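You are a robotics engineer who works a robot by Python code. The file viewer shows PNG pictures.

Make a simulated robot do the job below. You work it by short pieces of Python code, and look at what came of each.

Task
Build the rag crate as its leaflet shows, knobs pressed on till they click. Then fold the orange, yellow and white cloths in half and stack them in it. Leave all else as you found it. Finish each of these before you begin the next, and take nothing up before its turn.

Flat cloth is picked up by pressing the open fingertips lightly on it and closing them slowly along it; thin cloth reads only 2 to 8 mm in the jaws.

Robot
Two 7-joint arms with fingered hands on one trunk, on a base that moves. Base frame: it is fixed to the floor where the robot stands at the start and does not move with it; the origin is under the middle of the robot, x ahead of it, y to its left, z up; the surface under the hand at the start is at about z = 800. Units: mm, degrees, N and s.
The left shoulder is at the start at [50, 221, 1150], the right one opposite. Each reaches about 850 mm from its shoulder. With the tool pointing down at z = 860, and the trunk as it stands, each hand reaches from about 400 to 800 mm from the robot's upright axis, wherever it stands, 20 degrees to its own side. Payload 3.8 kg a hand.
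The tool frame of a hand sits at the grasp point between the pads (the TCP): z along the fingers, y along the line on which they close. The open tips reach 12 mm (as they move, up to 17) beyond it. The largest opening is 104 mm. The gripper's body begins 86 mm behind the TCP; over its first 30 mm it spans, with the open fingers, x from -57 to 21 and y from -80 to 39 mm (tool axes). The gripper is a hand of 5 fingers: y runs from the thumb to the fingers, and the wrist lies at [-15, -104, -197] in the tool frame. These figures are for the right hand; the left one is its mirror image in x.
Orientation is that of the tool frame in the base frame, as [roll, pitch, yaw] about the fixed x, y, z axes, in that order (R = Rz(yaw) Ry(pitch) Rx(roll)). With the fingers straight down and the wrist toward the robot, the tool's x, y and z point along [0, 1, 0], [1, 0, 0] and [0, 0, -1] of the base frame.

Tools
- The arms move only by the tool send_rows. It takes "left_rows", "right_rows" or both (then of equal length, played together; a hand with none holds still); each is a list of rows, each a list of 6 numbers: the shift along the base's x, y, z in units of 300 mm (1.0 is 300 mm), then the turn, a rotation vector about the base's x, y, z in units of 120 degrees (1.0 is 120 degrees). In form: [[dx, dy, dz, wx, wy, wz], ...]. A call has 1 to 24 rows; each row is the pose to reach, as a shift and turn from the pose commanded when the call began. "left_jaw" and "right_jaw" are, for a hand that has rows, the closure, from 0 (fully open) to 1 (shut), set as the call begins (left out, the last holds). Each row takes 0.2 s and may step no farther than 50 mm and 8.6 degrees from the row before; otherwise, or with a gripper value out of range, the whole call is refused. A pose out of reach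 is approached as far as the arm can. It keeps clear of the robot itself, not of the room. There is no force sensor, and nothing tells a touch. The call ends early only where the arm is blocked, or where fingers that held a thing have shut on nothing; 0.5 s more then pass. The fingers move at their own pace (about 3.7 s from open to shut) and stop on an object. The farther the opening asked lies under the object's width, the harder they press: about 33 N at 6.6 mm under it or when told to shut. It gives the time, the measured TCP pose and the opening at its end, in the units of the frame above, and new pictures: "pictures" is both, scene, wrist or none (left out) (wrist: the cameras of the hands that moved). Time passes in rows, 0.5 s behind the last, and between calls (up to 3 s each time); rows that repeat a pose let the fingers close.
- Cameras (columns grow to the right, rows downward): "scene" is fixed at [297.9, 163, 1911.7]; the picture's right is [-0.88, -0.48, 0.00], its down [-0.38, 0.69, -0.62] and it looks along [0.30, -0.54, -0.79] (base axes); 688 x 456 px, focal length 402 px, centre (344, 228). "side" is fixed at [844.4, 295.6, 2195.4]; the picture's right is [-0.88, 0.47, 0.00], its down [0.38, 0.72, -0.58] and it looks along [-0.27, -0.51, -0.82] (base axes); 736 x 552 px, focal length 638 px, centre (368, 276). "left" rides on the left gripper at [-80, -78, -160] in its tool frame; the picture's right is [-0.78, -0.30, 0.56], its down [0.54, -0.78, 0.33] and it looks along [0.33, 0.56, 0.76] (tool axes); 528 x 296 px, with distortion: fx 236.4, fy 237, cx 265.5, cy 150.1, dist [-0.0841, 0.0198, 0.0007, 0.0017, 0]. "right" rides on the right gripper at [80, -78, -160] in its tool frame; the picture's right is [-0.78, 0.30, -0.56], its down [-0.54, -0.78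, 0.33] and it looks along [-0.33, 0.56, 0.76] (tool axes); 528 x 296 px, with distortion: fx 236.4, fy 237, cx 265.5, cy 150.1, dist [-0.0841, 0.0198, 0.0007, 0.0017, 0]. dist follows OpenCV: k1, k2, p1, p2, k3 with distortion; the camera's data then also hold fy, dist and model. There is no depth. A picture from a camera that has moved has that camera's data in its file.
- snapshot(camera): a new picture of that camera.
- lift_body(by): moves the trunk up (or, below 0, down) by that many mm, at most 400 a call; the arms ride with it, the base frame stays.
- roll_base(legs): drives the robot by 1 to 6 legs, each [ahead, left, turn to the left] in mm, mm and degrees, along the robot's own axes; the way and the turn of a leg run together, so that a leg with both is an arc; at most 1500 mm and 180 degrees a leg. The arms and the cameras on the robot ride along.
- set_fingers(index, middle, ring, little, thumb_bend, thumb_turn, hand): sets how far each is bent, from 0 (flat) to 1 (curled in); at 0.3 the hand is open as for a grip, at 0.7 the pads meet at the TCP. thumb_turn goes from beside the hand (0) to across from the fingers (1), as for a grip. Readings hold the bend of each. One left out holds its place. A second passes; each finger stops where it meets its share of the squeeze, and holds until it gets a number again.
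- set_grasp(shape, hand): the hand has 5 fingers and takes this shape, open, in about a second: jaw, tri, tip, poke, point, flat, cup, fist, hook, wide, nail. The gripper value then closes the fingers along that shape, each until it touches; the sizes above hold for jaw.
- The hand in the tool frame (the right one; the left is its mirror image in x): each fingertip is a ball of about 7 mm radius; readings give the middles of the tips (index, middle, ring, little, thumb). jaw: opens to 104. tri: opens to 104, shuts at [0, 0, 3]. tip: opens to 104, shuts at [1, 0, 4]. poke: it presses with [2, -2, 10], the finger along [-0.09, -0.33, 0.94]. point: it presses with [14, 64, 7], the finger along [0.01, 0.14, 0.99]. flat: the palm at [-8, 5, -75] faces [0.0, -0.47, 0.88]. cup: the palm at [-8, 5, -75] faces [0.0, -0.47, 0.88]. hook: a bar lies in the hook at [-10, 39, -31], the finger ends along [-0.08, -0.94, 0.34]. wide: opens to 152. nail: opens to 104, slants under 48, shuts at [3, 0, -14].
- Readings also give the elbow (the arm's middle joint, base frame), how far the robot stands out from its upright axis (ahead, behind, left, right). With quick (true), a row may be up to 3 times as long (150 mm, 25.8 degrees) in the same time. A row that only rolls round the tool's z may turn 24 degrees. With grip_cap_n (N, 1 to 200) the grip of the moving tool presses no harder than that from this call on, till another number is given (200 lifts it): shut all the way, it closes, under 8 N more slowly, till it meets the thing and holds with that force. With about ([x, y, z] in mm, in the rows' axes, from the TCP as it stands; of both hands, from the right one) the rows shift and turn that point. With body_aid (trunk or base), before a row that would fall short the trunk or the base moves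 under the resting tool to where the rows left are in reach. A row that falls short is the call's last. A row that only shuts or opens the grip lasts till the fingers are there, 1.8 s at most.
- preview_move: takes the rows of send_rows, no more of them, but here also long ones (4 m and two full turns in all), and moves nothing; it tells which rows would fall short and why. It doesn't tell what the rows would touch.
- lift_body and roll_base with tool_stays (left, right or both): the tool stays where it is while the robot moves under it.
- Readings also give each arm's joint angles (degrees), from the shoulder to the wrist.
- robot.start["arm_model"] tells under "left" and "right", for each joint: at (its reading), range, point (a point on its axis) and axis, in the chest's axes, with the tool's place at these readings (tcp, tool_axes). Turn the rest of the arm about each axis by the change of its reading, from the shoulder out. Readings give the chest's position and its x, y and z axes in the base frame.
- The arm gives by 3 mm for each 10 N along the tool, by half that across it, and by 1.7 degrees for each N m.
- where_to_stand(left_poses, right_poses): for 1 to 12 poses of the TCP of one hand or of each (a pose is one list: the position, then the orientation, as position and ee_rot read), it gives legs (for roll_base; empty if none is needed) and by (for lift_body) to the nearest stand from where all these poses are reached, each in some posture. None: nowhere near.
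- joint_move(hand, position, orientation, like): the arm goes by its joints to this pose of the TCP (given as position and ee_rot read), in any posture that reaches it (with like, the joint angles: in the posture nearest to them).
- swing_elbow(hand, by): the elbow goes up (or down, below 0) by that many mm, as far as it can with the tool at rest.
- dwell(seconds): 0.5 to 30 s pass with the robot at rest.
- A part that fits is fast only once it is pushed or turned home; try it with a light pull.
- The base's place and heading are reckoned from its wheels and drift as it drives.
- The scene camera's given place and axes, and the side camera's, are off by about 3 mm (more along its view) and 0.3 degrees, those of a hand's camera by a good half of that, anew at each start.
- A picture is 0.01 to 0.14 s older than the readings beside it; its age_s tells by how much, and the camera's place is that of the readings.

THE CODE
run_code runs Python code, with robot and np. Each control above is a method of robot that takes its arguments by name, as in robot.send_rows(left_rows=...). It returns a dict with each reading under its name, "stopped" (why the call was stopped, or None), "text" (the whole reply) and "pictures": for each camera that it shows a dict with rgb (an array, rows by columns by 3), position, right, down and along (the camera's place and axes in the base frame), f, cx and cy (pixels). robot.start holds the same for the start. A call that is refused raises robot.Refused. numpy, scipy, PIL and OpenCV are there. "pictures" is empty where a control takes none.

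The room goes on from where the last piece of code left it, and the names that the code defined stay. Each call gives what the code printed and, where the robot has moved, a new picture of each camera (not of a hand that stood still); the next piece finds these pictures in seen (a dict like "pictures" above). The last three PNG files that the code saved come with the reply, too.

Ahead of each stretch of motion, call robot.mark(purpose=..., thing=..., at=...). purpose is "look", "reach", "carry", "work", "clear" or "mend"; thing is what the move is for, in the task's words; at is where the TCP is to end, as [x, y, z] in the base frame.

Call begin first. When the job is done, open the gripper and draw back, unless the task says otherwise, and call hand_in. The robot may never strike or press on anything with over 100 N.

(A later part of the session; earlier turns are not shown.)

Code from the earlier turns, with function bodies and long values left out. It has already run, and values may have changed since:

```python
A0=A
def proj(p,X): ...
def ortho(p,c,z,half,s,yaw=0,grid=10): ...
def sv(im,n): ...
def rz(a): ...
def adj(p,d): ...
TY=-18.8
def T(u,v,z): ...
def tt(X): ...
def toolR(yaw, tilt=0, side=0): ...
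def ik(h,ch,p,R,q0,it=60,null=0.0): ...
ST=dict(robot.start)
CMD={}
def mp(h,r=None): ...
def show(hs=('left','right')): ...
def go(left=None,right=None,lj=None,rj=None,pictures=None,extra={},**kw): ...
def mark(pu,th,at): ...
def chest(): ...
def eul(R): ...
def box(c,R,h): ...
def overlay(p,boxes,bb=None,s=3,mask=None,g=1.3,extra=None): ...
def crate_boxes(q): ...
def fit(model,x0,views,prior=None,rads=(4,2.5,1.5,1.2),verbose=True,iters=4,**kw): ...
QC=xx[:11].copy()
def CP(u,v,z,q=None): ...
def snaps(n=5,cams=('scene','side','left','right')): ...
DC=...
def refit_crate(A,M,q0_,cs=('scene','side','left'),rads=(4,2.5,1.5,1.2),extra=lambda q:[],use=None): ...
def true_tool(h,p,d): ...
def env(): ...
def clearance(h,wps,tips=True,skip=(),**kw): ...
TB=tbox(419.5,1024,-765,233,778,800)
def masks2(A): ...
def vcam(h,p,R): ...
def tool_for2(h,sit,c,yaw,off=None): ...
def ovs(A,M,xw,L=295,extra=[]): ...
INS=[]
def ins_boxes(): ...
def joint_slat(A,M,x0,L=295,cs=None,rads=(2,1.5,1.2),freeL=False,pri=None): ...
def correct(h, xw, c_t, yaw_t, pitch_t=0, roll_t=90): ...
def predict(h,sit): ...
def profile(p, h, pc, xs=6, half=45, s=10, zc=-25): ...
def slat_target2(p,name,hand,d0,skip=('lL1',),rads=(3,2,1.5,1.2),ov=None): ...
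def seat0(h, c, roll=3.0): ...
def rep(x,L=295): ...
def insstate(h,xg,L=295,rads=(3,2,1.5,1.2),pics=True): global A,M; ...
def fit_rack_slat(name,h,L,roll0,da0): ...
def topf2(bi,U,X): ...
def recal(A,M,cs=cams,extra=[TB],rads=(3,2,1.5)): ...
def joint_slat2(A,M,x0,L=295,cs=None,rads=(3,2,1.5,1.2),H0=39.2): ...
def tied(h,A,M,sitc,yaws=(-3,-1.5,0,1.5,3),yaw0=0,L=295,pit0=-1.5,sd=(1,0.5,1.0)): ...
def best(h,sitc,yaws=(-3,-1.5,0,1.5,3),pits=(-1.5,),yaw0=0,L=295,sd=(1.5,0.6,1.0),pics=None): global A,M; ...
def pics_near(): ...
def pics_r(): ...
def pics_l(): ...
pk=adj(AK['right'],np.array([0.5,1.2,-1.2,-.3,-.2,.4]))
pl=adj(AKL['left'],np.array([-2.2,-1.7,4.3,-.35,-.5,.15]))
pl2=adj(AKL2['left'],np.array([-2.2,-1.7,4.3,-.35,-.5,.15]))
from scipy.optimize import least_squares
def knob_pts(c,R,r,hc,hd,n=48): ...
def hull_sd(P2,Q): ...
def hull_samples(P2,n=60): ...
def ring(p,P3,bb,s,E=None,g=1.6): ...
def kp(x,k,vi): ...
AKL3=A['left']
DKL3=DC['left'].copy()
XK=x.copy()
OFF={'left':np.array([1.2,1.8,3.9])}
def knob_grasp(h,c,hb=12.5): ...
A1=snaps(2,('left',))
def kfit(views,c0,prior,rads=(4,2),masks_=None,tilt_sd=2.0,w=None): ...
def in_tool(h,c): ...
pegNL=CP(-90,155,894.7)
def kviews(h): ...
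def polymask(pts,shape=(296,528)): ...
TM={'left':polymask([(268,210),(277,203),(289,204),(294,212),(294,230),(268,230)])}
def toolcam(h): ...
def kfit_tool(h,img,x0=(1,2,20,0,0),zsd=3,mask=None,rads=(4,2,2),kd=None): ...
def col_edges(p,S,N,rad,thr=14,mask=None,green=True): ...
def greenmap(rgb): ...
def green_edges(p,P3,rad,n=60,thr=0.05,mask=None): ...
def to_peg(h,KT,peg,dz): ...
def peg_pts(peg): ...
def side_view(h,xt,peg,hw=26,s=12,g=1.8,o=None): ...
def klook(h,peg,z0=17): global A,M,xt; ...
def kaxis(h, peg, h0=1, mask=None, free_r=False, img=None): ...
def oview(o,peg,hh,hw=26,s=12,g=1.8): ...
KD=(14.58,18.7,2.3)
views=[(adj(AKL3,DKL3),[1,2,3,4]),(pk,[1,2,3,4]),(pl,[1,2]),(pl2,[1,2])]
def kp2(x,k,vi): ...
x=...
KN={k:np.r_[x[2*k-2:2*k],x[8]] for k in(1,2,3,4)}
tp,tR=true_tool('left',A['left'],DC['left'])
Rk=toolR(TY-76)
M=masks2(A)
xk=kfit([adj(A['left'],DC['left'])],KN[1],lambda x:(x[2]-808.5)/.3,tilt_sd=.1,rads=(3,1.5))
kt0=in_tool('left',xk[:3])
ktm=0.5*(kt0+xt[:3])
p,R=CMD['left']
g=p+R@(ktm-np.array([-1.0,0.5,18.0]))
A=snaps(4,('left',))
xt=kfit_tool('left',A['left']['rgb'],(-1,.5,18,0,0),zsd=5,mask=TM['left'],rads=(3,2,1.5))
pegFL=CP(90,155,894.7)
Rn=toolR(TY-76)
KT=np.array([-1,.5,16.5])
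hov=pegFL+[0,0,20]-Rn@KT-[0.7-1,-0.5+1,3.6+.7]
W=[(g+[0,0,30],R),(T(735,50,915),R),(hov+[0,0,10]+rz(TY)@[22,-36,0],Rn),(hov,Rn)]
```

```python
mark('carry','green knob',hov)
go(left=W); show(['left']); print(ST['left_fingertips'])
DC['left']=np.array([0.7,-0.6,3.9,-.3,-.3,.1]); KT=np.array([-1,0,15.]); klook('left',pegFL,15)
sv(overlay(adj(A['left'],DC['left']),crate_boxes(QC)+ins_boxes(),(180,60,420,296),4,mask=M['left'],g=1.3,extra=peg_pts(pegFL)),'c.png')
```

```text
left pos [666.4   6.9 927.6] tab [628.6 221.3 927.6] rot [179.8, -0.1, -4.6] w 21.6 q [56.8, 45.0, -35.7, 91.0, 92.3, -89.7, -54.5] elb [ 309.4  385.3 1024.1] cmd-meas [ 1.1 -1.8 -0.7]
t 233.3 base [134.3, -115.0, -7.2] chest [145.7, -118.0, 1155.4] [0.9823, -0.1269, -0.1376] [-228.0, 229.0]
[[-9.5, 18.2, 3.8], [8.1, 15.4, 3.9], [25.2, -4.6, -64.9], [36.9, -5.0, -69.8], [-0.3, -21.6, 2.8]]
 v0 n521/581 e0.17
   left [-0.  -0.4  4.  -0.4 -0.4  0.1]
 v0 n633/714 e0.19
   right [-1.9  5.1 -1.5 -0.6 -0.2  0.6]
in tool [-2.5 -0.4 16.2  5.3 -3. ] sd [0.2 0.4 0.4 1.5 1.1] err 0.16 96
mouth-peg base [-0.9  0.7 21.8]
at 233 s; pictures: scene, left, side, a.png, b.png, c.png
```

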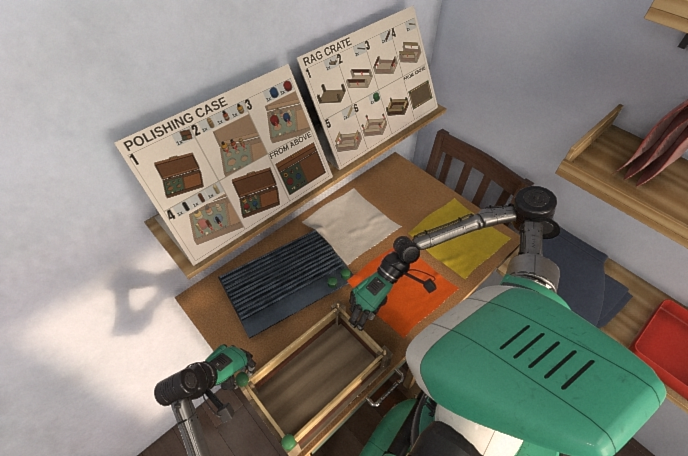

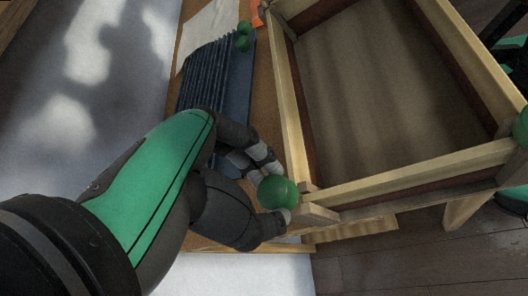

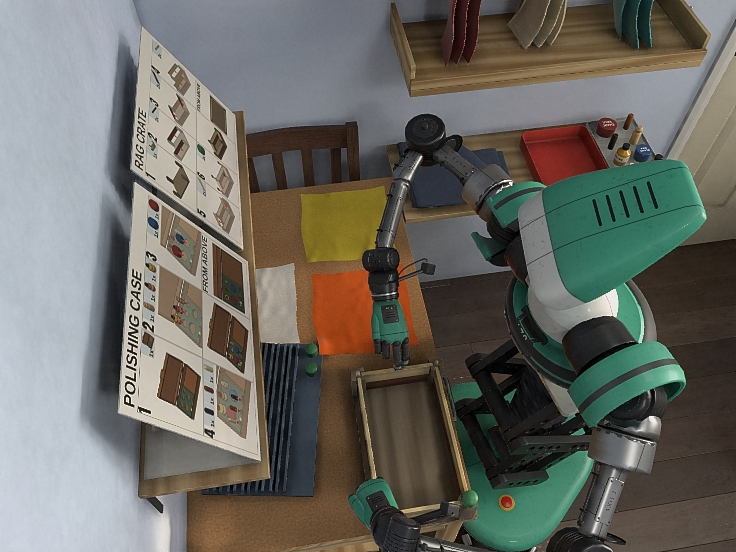

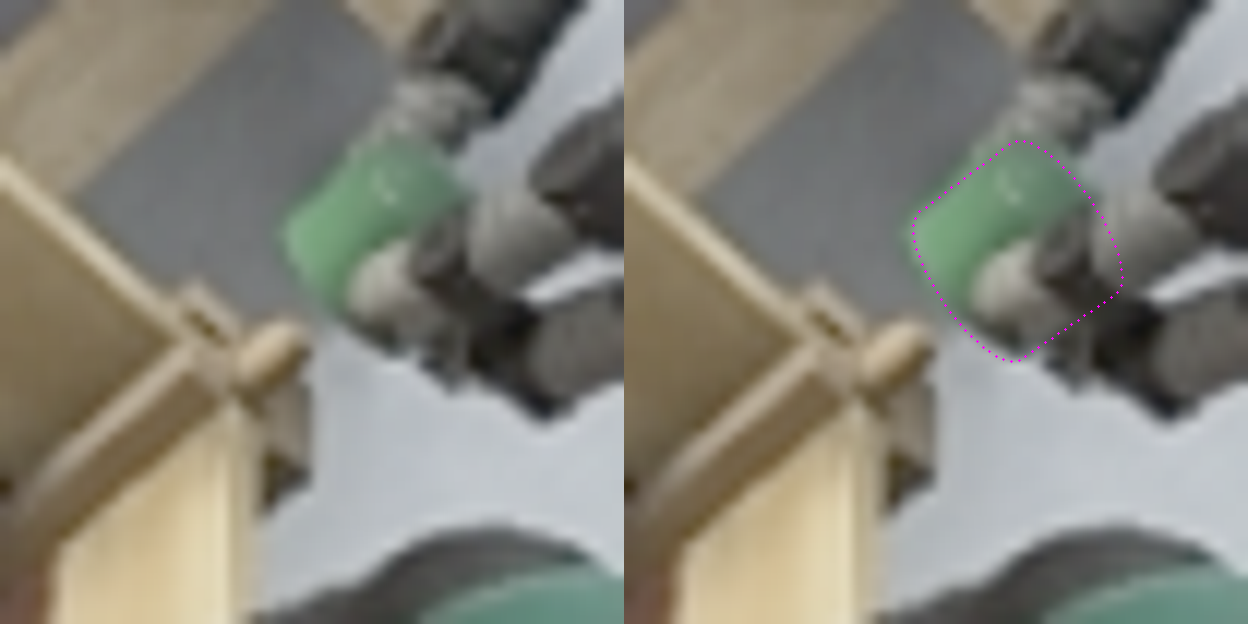

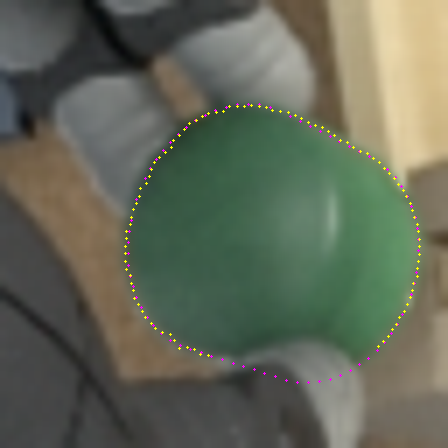

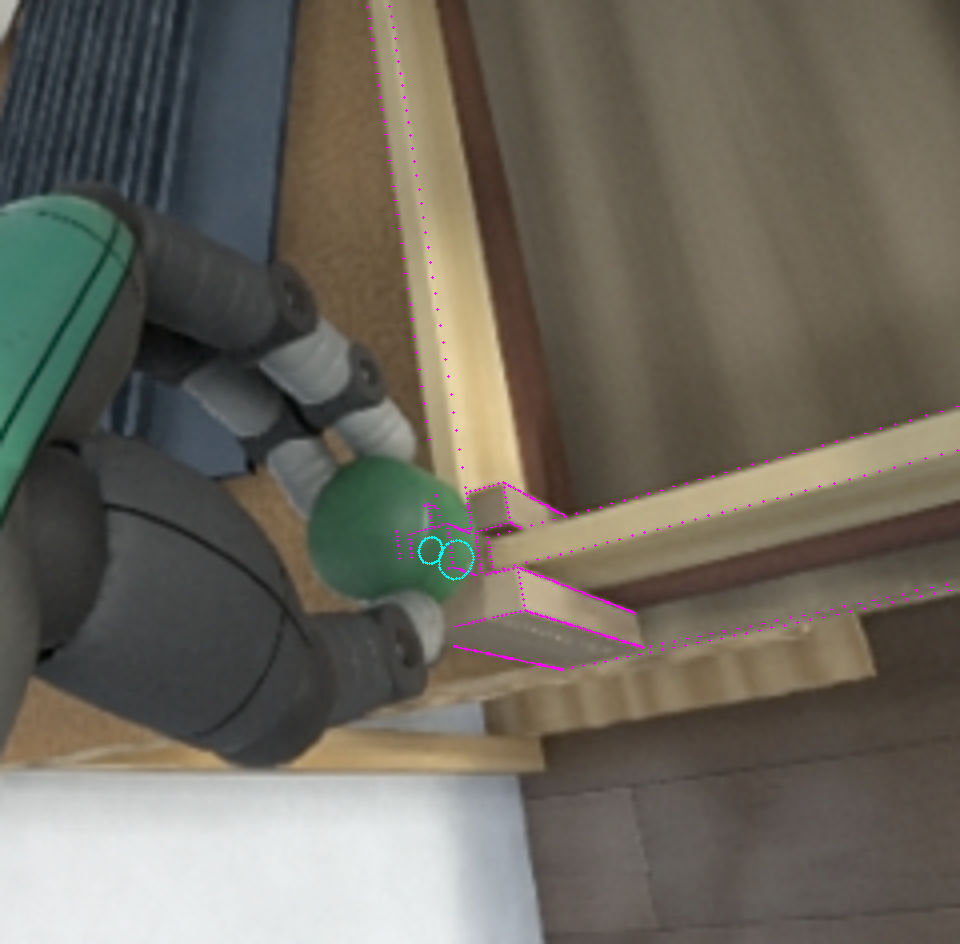

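```python
KT=xt[:3].copy(); g=to_peg('left',KT,pegFL,3.5); R=CMD['left'][1]
mark('work','green knob',g+[0,0,-4])
go(left=[(g+[0,0,11],R),(g,R)],n=4,ease=False); show(['left']); print(ST['left_fingertips'])
klook('left',pegFL,16)
```

```text
shift [  0.9  -0.7 -18.3]
left pos [667.4   5.6 909.3] tab [630.  220.4 909.3] rot [179.9, 0.1, -4.7] w 21.6 q [55.2, 44.6, -36.3, 90.3, 91.4, -88.3, -56.0] elb [ 306.8  383.3 1018. ] cmd-meas [ 1.  -1.2 -0.7]
t 234.6 base [134.3, -115.0, -7.1] chest [145.8, -118.2, 1155.4] [0.9823, -0.1267, -0.1376] [-228.0, 229.0]
[[-9.2, 17.1, 3.9], [8.1, 15.4, 3.9], [25.2, -4.6, -64.9], [36.9, -5.0, -69.8], [-0.3, -21.6, 2.8]]
 v0 n413/465 e0.18
   left [-0.2 -0.8  3.9 -0.4 -0.4  0.1]
 v0 n537/626 e0.16
   right [-1.7  5.3 -1.6 -0.7 -0.1  0.6]
in tool [-2.5 -0.2 16.3  4.4 -2.7] sd [0.2 0.4 0.4 1.6 1.3] err 0.13 96
mouth-peg base [ 0.  -1.   3.3]
at 235 s; pictures: scene, left, side, a.png, b.png
```

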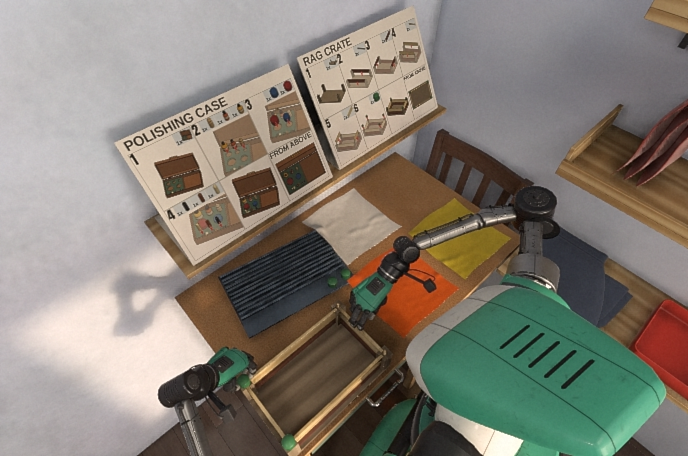

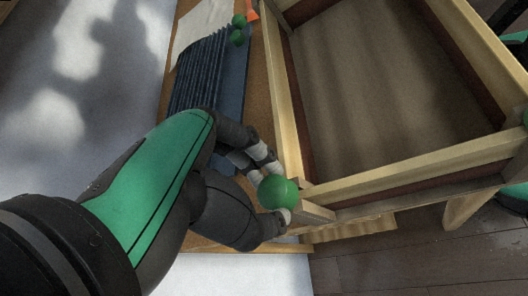

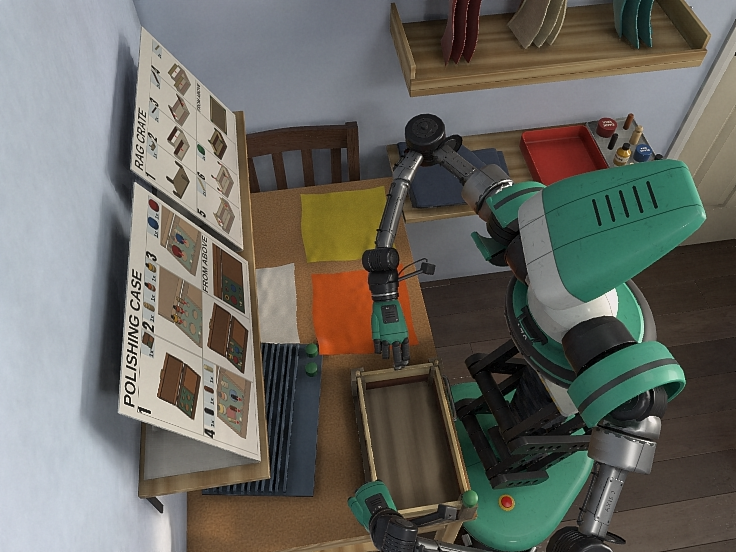

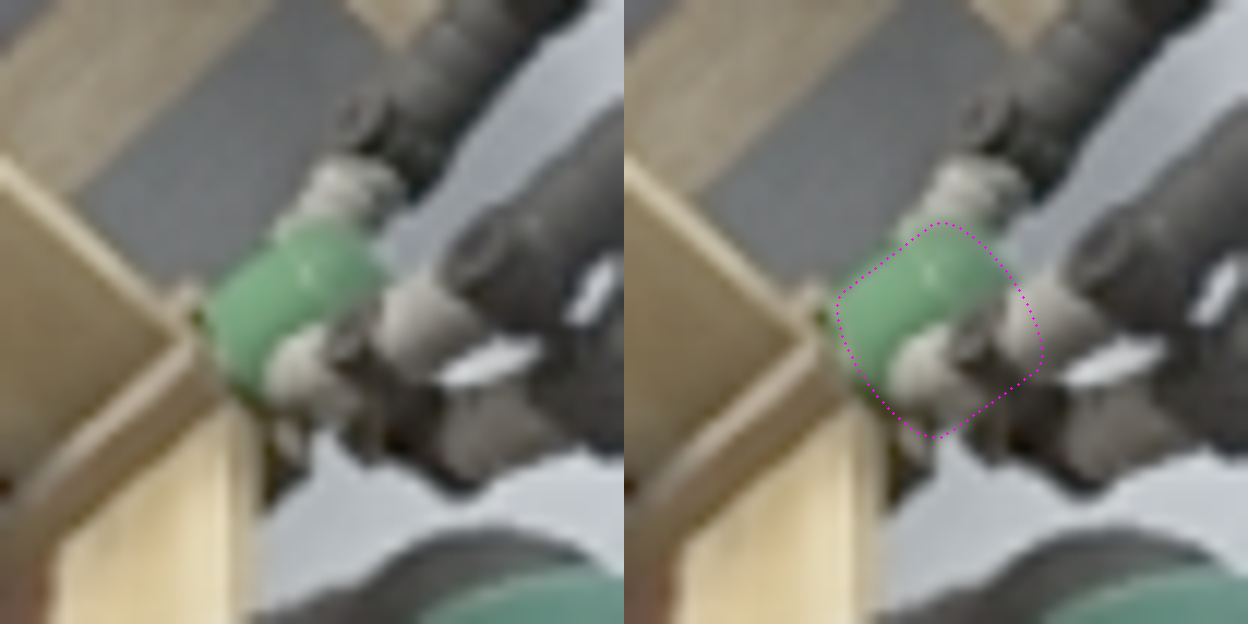

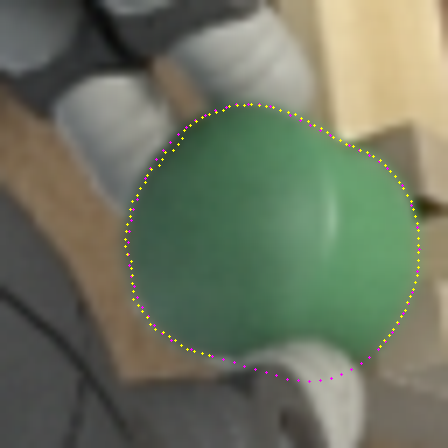

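```python
def kpress(h,peg,rest,depth=12):
    p,R=CMD[h]; j={'lj' if h=='left' else 'rj':1}
    go(**{h:[(p+[0,0,-rest],R)]},n=2,ease=False,extra=dict(grip_cap_n=28),**j)
    go(**{h:[(p+[0,0,-rest-depth],R)]},n=4,ease=False); show([h]); print(ST[h+'_fingertips'])
    kheight(h,peg); tp,tR=true_tool(h,A[h],DC[h]); print('ball bottoms over post',np.round([(tp+tR@(np.array(f_)+OFF[h]))[2]-7-894.7 for f_ in np.array(ST[h+'_fingertips'])[[0,1,4]]],1))
def kheight(h,peg):
    global A,M
    A=snaps(6); M=masks2(A); recal(A,M,['left','right'],extra=[TB]+ins_boxes())
    xa=kaxis(h,peg,0,TM[h],True); sv(kaxis.im,'a.png'); sv(oview('right' if h=='left' else 'left',peg,xa[0]),'b.png')
def kpull(h,peg):
    p2,R=CMD[h]; z0=mp(h)[0][2]; j={'lj' if h=='left' else 'rj':1}
    go(**{h:[(np.r_[p2[:2],z0-1],R)]},n=2,ease=False,extra=dict(grip_cap_n=3),**j)
    go(**{h:[(np.r_[p2[:2],z0+6.5],R)]},n=3,ease=False); show([h]); print(ST[h+'_fingertips']); kheight(h,peg)
kpress('left',pegFL,3)
```

```text
left pos [671.4   5.5 901.5] tab [633.8 221.6 901.5] rot [179.6, -0.5, -4.4] w 15.6 q [54.4, 44.4, -36.3, 89.6, 90.8, -87.1, -57.1] elb [ 305.7  382.9 1015.9] cmd-meas [-3.  -1.1 -7.9]
t 236.6 base [134.4, -114.9, -7.2] chest [146.0, -118.2, 1155.5] [0.9823, -0.1268, -0.1376] [-228.0, 229.0]
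[[-9.4, 15.3, 4.1], [9.0, 8.3, 1.4], [25.2, -3.9, -64.9], [37.4, -6.6, -70.5], [2.3, -18.6, 2.2]]
 v0 n352/387 e0.14
   left [ 0.3 -0.8  3.4 -0.3 -0.5  0. ]
 v0 n533/612 e0.20
   right [-1.2  5.5 -1.6 -0.7 -0.1  0.6]
height over post -1.2 [-0.2 -0.1 14.5] err 0.21
ball bottoms over post [0.2 3.2 1.9]
at 237 s; pictures: scene, left, side, a.png, b.png
```

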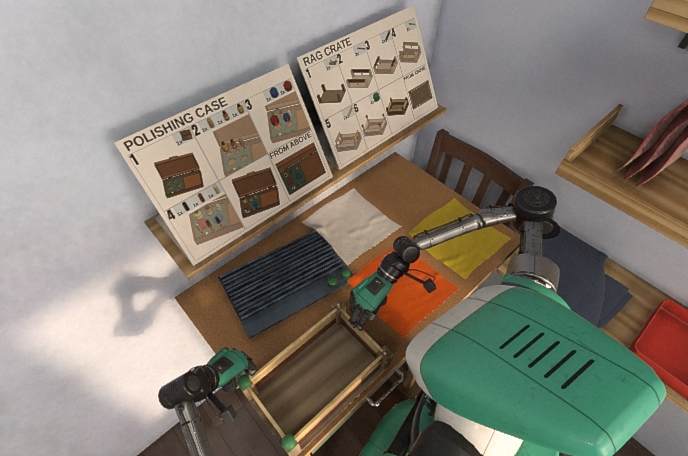

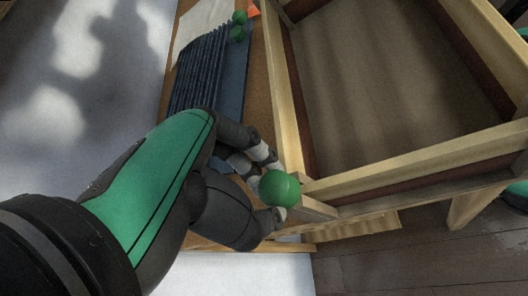

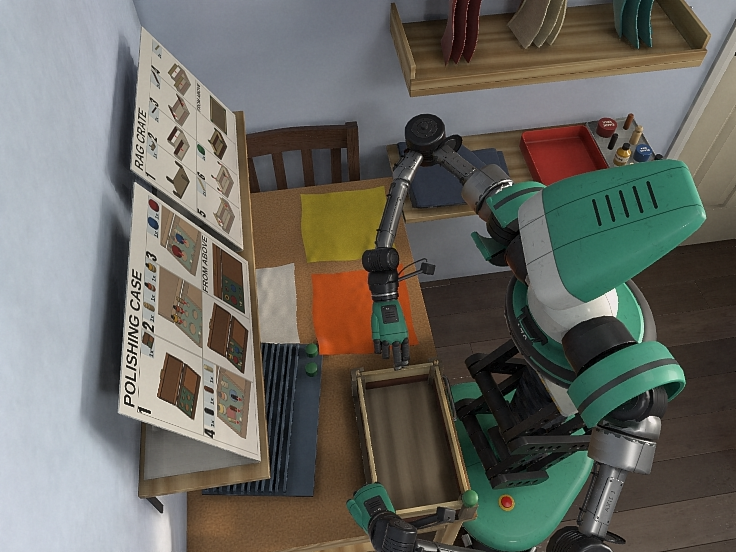

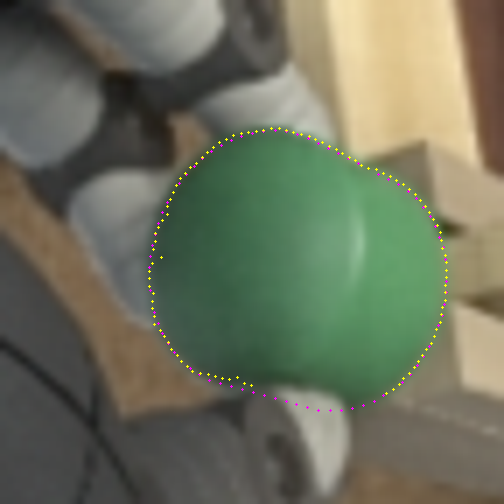

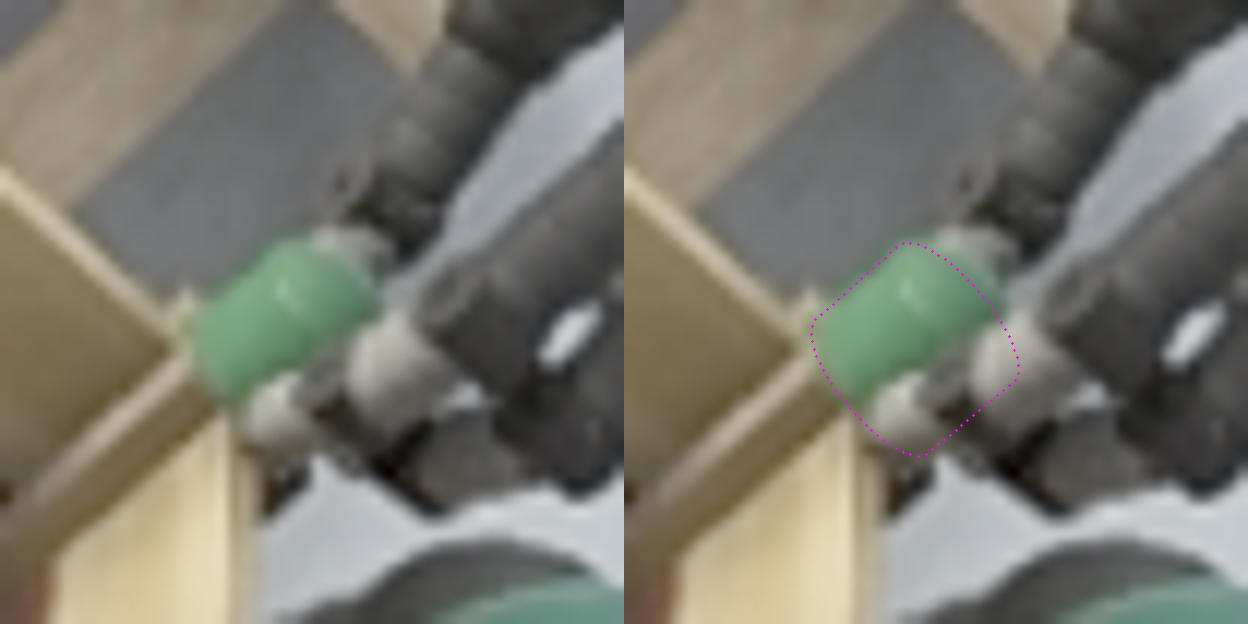

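```python
def kpull(h,peg):
    p2,R=CMD[h]; z0=mp(h)[0][2]; j={'lj' if h=='left' else 'rj':1}
    go(**{h:[(p2,R),(np.r_[p2[:2],z0-1],R)]},n=3,ease=False,extra=dict(grip_cap_n=3),**j); show([h]); print(ST[h+'_fingertips'])
    go(**{h:[(np.r_[p2[:2],z0+7],R)]},n=3,ease=False); show([h]); print(ST[h+'_fingertips']); kheight(h,peg)
p2,R=CMD['left']; z0=mp('left')[0][2]
go(left=[(p2+[0,0,2],R)],n=1,ease=False,lj=1,extra=dict(grip_cap_n=3)); show(['left']); print(ST['left_fingertips'])
go(left=[(np.r_[p2[:2],z0+8],R)],n=5,ease=False); show(['left']); print(ST['left_fingertips']); kheight('left',pegFL)
```

```text
left pos [670.6   6.  901.5] tab [632.9 221.8 901.5] rot [179.6, -0.4, -4.5] w 17.2 q [54.4, 44.5, -36.3, 89.8, 90.9, -87.2, -57.0] elb [ 305.9  383.  1015. ] cmd-meas [-2.2 -1.6 -5.9]
t 237.2 base [134.3, -115.0, -7.2] chest [145.9, -118.2, 1155.3] [0.9823, -0.1268, -0.1378] [-228.0, 229.0]
[[-7.8, 16.8, 4.0], [9.0, 10.0, 1.7], [24.6, -4.3, -65.5], [37.0, -6.0, -70.6], [1.9, -17.1, 1.8]]
left pos [667.4   5.9 908.6] tab [629.9 220.7 908.6] rot [179.8, 0.1, -4.6] w 19.2 q [55.0, 44.6, -36.1, 90.4, 91.3, -88.3, -55.9] elb [ 306.7  383.4 1017.8] cmd-meas [ 1.  -1.5  0.9]
t 238.8 base [134.2, -115.0, -7.2] chest [146.3, -118.3, 1155.1] [0.9823, -0.1267, -0.1382] [-228.0, 229.0]
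[[-9.0, 17.1, 4.7], [7.1, 14.0, 2.5], [24.8, -5.1, -62.4], [37.2, -7.0, -67.4], [-0.7, -20.9, 2.7]]
 v0 n397/432 e0.16
   left [ 4.4  0.4 -0.8 -0.8 -0.3 -0.4]
 v0 n544/622 e0.21
   right [-0.7  8.3 -0.3 -1.2  0.1  0.1]
height over post -0.8 [-0.1 -0.1 14.6] err 0.24
at 239 s; pictures: scene, left, side, a.png, b.png
```

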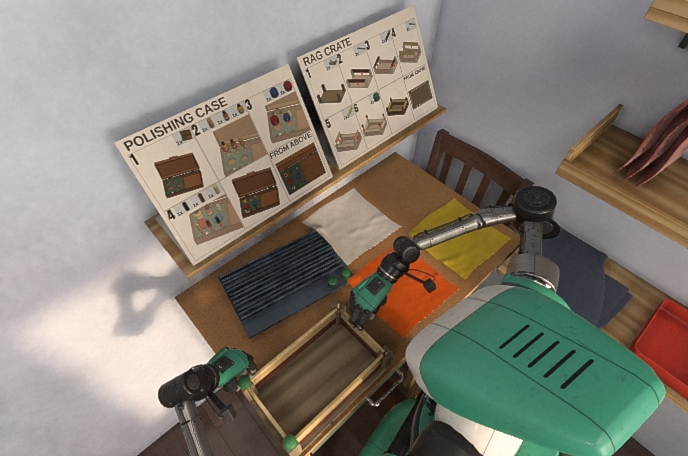

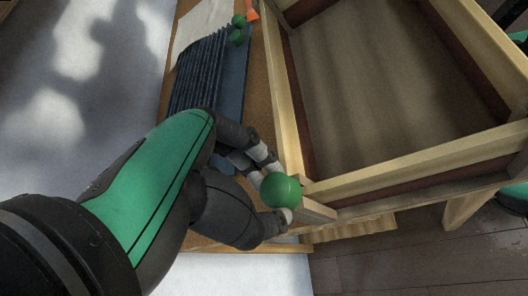

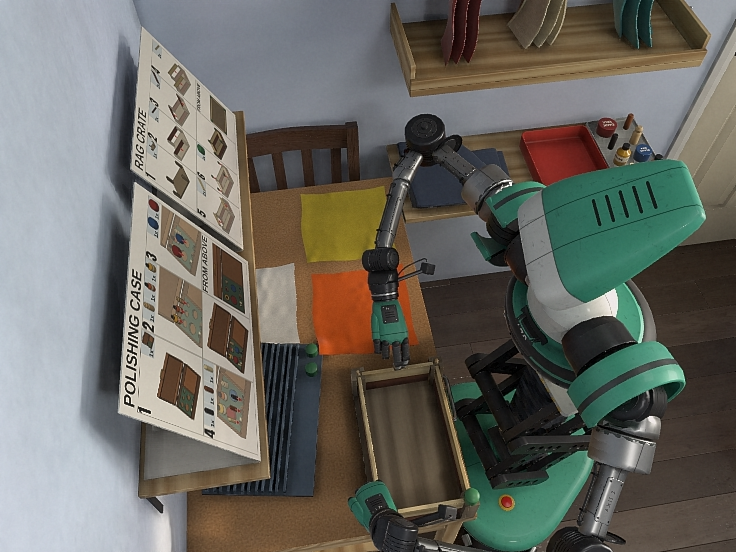

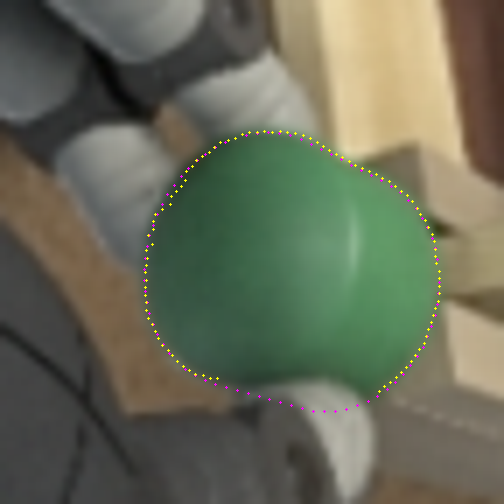

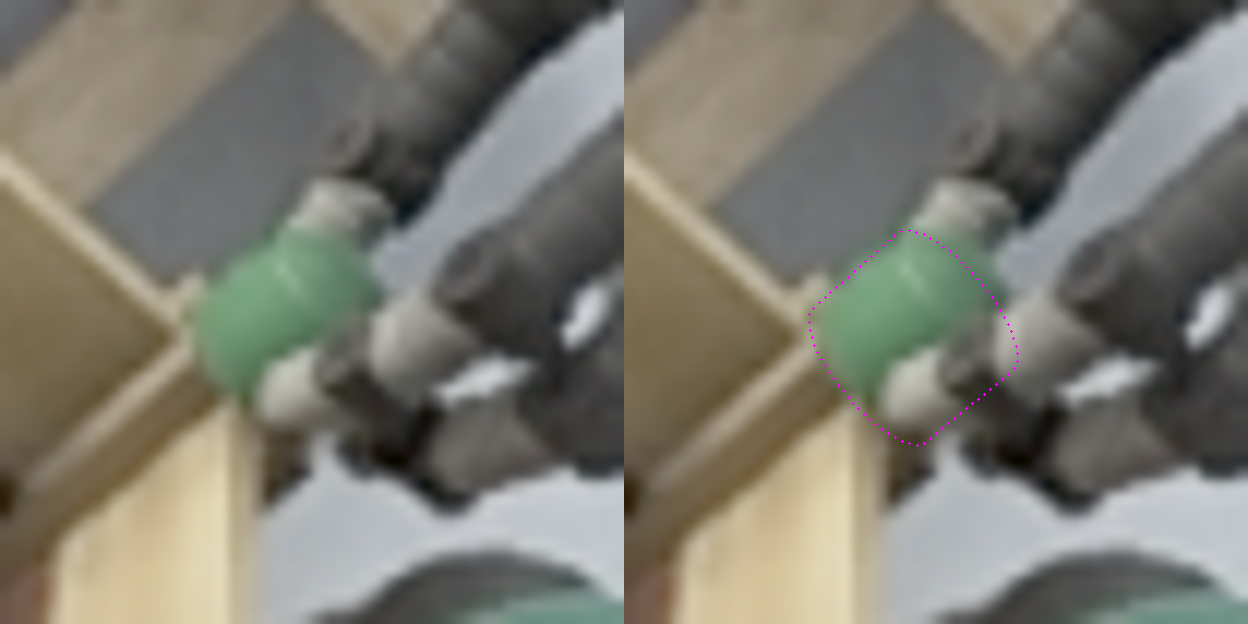

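```python
p,R=CMD['left']
mark('clear','green knob',p+[0,0,40])
go(left=[(p+[0,0,-5],R)],n=2,ease=False)
go(left=[(p+[0,0,-5],R)],n=1,ease=False,lj=1-40/104,extra=dict(grip_cap_n=7)); show(['left']); print(ST['left_fingertips'])
go(left=[(p+[0,0,36],R)],n=2,ease=False); show(['left'])
A=snaps(6); M=masks2(A)
print(QC); print(INS)
```

```text
left pos [667.1   4.9 905.6] tab [629.9 219.6 905.6] rot [179.9, 0.0, -4.6] w 37.2 q [54.7, 44.5, -36.2, 90.3, 91.0, -88.0, -56.2] elb [ 306.   383.1 1016. ] cmd-meas [ 1.3 -0.5 -1.1]
t 241.3 base [134.3, -115.0, -7.2] chest [145.8, -118.4, 1155.2] [0.9823, -0.1267, -0.1377] [-228.0, 229.0]
[[-8.8, 27.0, 3.9], [8.4, 26.9, 4.2], [25.1, -6.1, -55.9], [36.4, -8.1, -61.6], [-0.1, -27.9, 3.9]]
left pos [667.2   6.  946.1] tab [629.7 220.7 946.1] rot [179.9, 0.0, -4.6] w 37.2 q [59.4, 45.1, -36.2, 91.1, 93.4, -91.1, -52.9] elb [ 314.9  387.1 1032. ] cmd-meas [ 1.2 -1.6 -0.6]
t 242.2 base [134.3, -115.0, -7.2] chest [145.9, -118.3, 1154.5] [0.9822, -0.1267, -0.1386] [-228.0, 229.0]
[ 530.4 -111.8  -19.1  894.7   90.   155.    15.    10.4    9.    82.6   11. ]
[(90, 0, 832, 0, 295), (-90, 0, 832, 0, 295), (0, -155, 832, 90, 164.6), (0, 155, 832, 90, 164.6), (90, 0, 872, 0, 295), (-90, 0, 872, 0, 295), (0, -155, 872, 90, 164.6), (0, 155, 872, 90, 164.6)]
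at 242 s; pictures: scene, left, side
```

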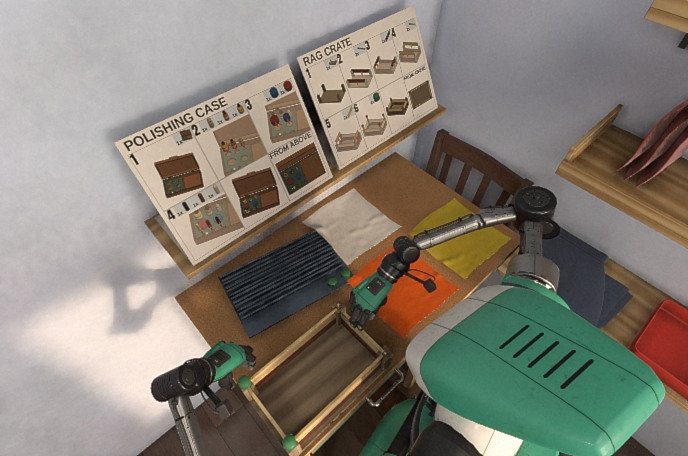

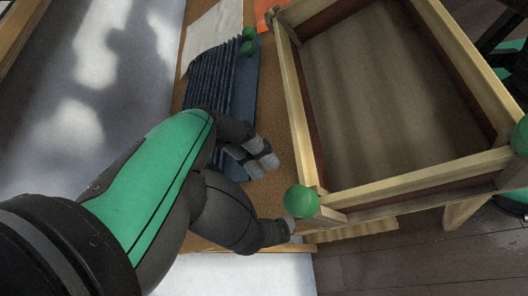

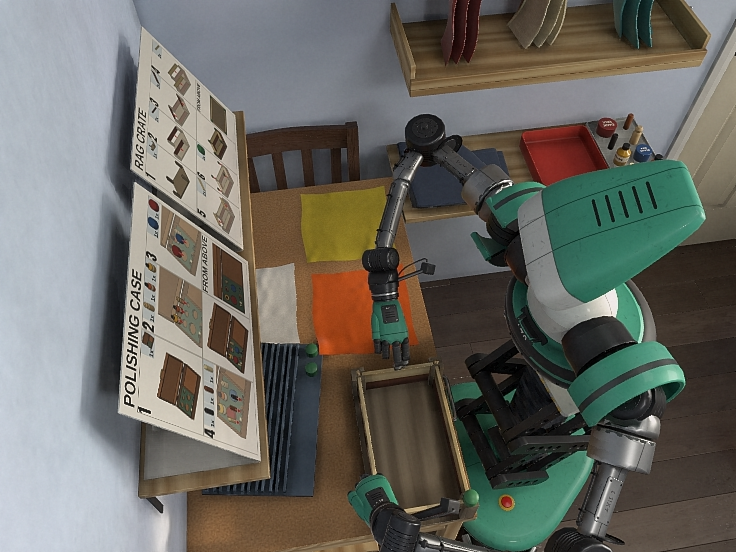

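```python
DC['left']=np.array([-0.2,-0.6,3.9,-.4,-.4,.1]); DC['right']=np.array([-1.8,5.1,-1.5,-.62,-.2,.6])
def insb(q):
    return [box(np.r_[q[:2],0]+rz(q[2])@np.array([u,v,z]),rz(q[2]+a),[4,L/2,20]) for u,v,z,a,L in INS]
qn=refit_crate(A,M,QC[:3],cs=('scene','side','left','right'),extra=insb); print(qn,QC[:3],fit.sd)
QC[:3]=qn; recal(A,M,['left','right','side','scene'],extra=[TB]+ins_boxes())
print(tt(np.r_[QC[:2],0]),QC[2]-TY)
ps0=adj(A0['side'],DC['side']); pc0=adj(A0['scene'],DC['scene'])
sv(ortho(ps0,T(720,-400,0),803,(330,400),1.5,yaw=TY,grid=50),'a.png')
sv(ortho(pc0,T(720,-400,0),803,(330,400),1.5,yaw=TY,grid=50),'b.png')
```

```text
v0 n959/1049 e0.20 v1 n609/680 e0.30 v2 n524/649 e0.20 v3 n616/714 e0.20
[ 529.  -111.9  -18.9] [ 530.4 -111.8  -19.1] [0. 0. 0.]
 v0 n557/651 e0.14
   left [-0.3 -0.4  3.9 -0.4 -0.4  0.1]
 v0 n628/713 e0.23
   right [-1.5  5.3 -1.6 -0.7 -0.1  0.6]
 v0 n621/678 e0.29
   side [ 0.6  1.9  3.6  0.  -0.1  0.1]
 v0 n978/1050 e0.24
   scene [ 3.4  1.1 -1.7 -0.2 -0.1 -0.2]
[536.8  64.6   0. ] -0.05100155527006223
at 242 s; pictures: a.png, b.png
```

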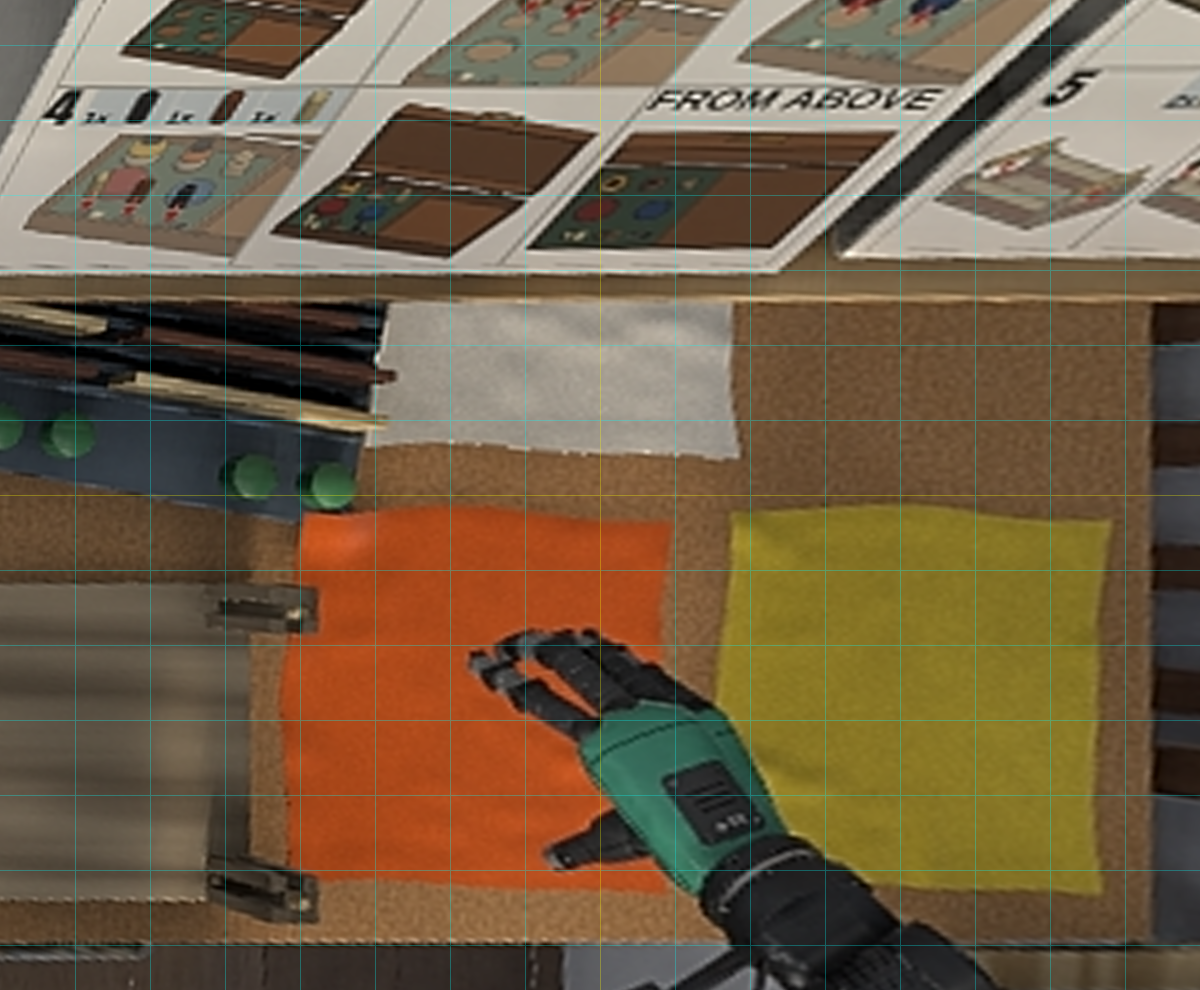

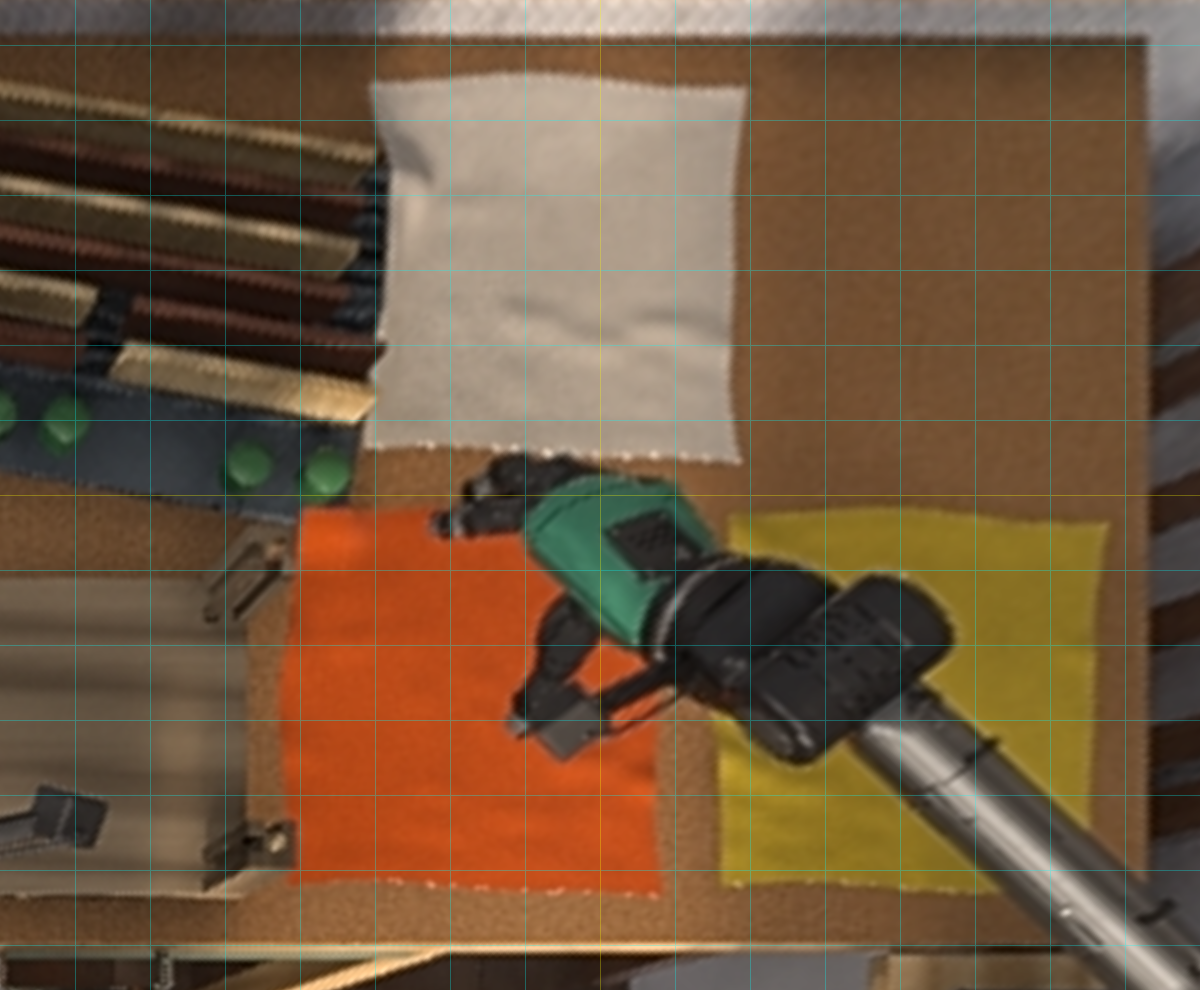

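```python
print(ST['stands out']); 
for k,(c,R_,h) in env().items(): print(k,np.round(tt(c)),np.round(h),round(eul(R_)[2]-TY))
print(robot.start['arm_model']['right'])
```

```text
[580.0, 370.0, 500.0, 570.0]
table [ 722. -266.  745.] [302. 499.  55.] 0
shelf [ 921. -273. 1256.] [109. 467. 144.] 0
wall [1115.   -0. 1000.] [  85.  900. 1000.] 0
sideshelf [  56. -674.  870.] [356. 126.  30.] 0
upshelf [   7. -738. 1345.] [408. 112. 155.] 0
post11 [627. 220. 855.] [15. 15. 55.] 0
post1-1 [627. -90. 855.] [15. 15. 55.] 0
post-11 [447. 220. 855.] [15. 15. 55.] 0
post-1-1 [447. -90. 855.] [15. 15. 55.] 0
base [537.  65. 806.] [105. 170.   6.] 0
rack [868. -69. 824.] [ 82. 180.  24.] -10
{'at': [26.27, 110.21, -20.47, 118.99, 88.73, -46.26, 29.26], 'range': [[-66.0, 170.0], [-23.0, 147.0], [-147.0, 147.0], [2.0, 144.0], [-164.0, 164.0], [-115.0, 115.0], [-172.0, 172.0]], 'point': [[39.7, -152.0, 0.2], [39.7, -221.0, 0.3], [26.3, -303.2, 27.4], [24.2, -498.6, 94.3], [132.6, -487.9, 99.4], [341.3, -410.1, 89.4], [380.2, -410.4, 50.5]], 'axis': [[0.0, -1.0, 0.0001], [-0.8966, 0.0, -0.4428], [-0.153, -0.9384, 0.3099], [-0.0757, 0.3238, 0.9431], [0.936, 0.3492, -0.0447], [0.342, -0.872, 0.3503], [0.7073, -0.0066, -0.7069]], 'slides': [False, False, False, False, False, False, False], 'tcp': [472.3, -396.6, -91.4], 'tool_axes': [[0.004, 1.0, -0.0053], [0.9902, -0.0032, 0.1395], [0.1394, -0.0058, -0.9902]]}
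at 242 s; pictures: none, as the robot has not moved
```

```python
CH0=chest(); B0=np.array(ST['robot x, y, heading'])
def chest_at(u0,v0,hd,dz=0):
    Rr=rz(TY+hd-B0[2]); return T(u0,v0,dz)+Rr@(CH0[0]-[B0[0],B0[1],0]),Rr@CH0[1]
def bdist(c,b): return np.linalg.norm(np.maximum(abs((c-b[0])@b[1])-b[2],0))
def evalp(h,ch,poses,q=None,verbose=True):
    E=env(); q=ST[h+'_joint angles'] if q is None else q; out=[]
    for (u,v,z,y,*tl) in poses:
        p=T(u,v,z); R=toolR(TY+y,*tl); q,e,m,P=ik(h,ch,p,R,q,null=15,it=70)
        S=[(P[3],65),((P[2]+P[3])/2,45),((P[3]+P[5])/2,36),(p+R@np.array([-15*(1 if h=='right' else -1),-104,-197]),48)]
        cl=min(bdist(c,E[k])-r for c,r in S for k in('shelf','sideshelf','upshelf'))
        out.append((m if e<1.5 else -e,cl,tt(P[3])))
    if verbose: print('  ',h,' '.join('%.0f/%.0f'%o[:2] for o in out))
    return out,q
kn=[(728,-158,850,78),(728,-158,822,78),(447,-90,930,95),(724,-209,822,78),(627,-90,930,78)]
for st in[(165,-65,11.6),(130,-160,11.6),(130,-200,0),(110,-200,0),(130,-240,0),(130,-240,10),(100,-240,0),(130,-280,0)]:
    ch=chest_at(*st); print(st)
    o,q=evalp('right',ch,kn)
    evalp('right',ch,[(580,-418,812,15),(600,-418,925,15),(520,-418,815,15),(870,-470,812,15,12),(850,-470,925,15,8),(740,-470,815,15),(580,-708,812,15),(520,-708,815,15),(515,-30,830,15),(650,-30,1000,15)],q)
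    evalp('left',ch,[(580,-222,812,-15),(600,-222,925,-15),(520,-222,815,-15),(870,-280,812,-15,12),(850,-280,925,-15,8),(740,-280,815,-15),(580,-512,812,-15),(520,-512,815,-15),(515,160,830,-15),(650,160,1000,-15)])
```

```text
(165, -65, 11.6)
   right 50/64 54/82 -43/55 53/85 26/97
   right 15/-2 12/6 7/13 59/96 69/36 51/22 29/22 25/31 7/211 23/184
   left 15/296 15/261 16/318 -256/102 -337/36 -1129/148 -1249/104 -1245/89 -1209/355 -1121/211
(130, -160, 11.6)
   right 51/64 58/82 11/67 59/85 41/97
   right 12/-31 9/-45 2/-60 61/60 68/12 49/10 36/-36 25/-43 -660/128 -715/122
   left 31/296 31/261 33/336 -194/102 -141/36 -1130/148 -730/104 -1269/89 -1186/355 -1099/211
(130, -200, 0)
   right 37/64 36/82 26/61 44/85 41/98
   right 18/17 16/-8 6/8 48/71 62/12 57/37 50/-23 40/-49 24/143 22/175
   left 30/296 28/261 19/336 -18/102 -1138/36 -1112/148 -576/104 -1210/89 -1199/355 -1048/211
(110, -200, 0)
   right 32/64 31/82 30/59 40/85 39/103
   right 22/20 20/-6 10/13 35/89 54/20 61/38 54/-15 43/-42 24/136 21/180
   left 33/296 30/261 23/336 -55/102 -9/36 -1122/148 -1269/104 -1293/89 -1282/355 -1154/211
(130, -240, 0)
   right 30/64 29/82 32/65 38/85 34/96
   right 17/27 15/-5 6/26 51/61 64/10 55/40 43/-24 33/-53 16/140 14/163
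   left 25/296 23/261 15/336 19/102 28/36 39/148 3/104 5/89 20/355 42/211
(130, -240, 10)
   right 49/64 48/82 24/82 57/85 49/99
   right 10/4 7/-17 -8/-9 64/52 65/10 45/27 37/-61 27/-65 26/183 28/160
   left 34/296 32/261 22/336 -80/102 -28/36 22/148 -112/104 -71/89 26/355 50/211
(100, -240, 0)
   right 21/64 17/82 38/58 31/85 31/104
   right 24/28 22/-5 11/28 31/81 51/11 60/40 48/-12 37/-39 16/138 11/170
   left 31/296 30/261 20/336 -47/102 -1120/36 -1125/148 -679/104 -1229/89 -1230/355 -1084/211
(130, -280, 0)
   right 22/64 20/82 32/67 31/85 26/93
   right 18/32 16/-4 6/36 52/56 60/11 54/40 36/-22 26/-52 8/136 4/152
   left 22/296 20/261 11/336 28/102 35/36 45/148 12/104 13/89 26/355 47/211
at 242 s; pictures: none, as the robot has not moved
```

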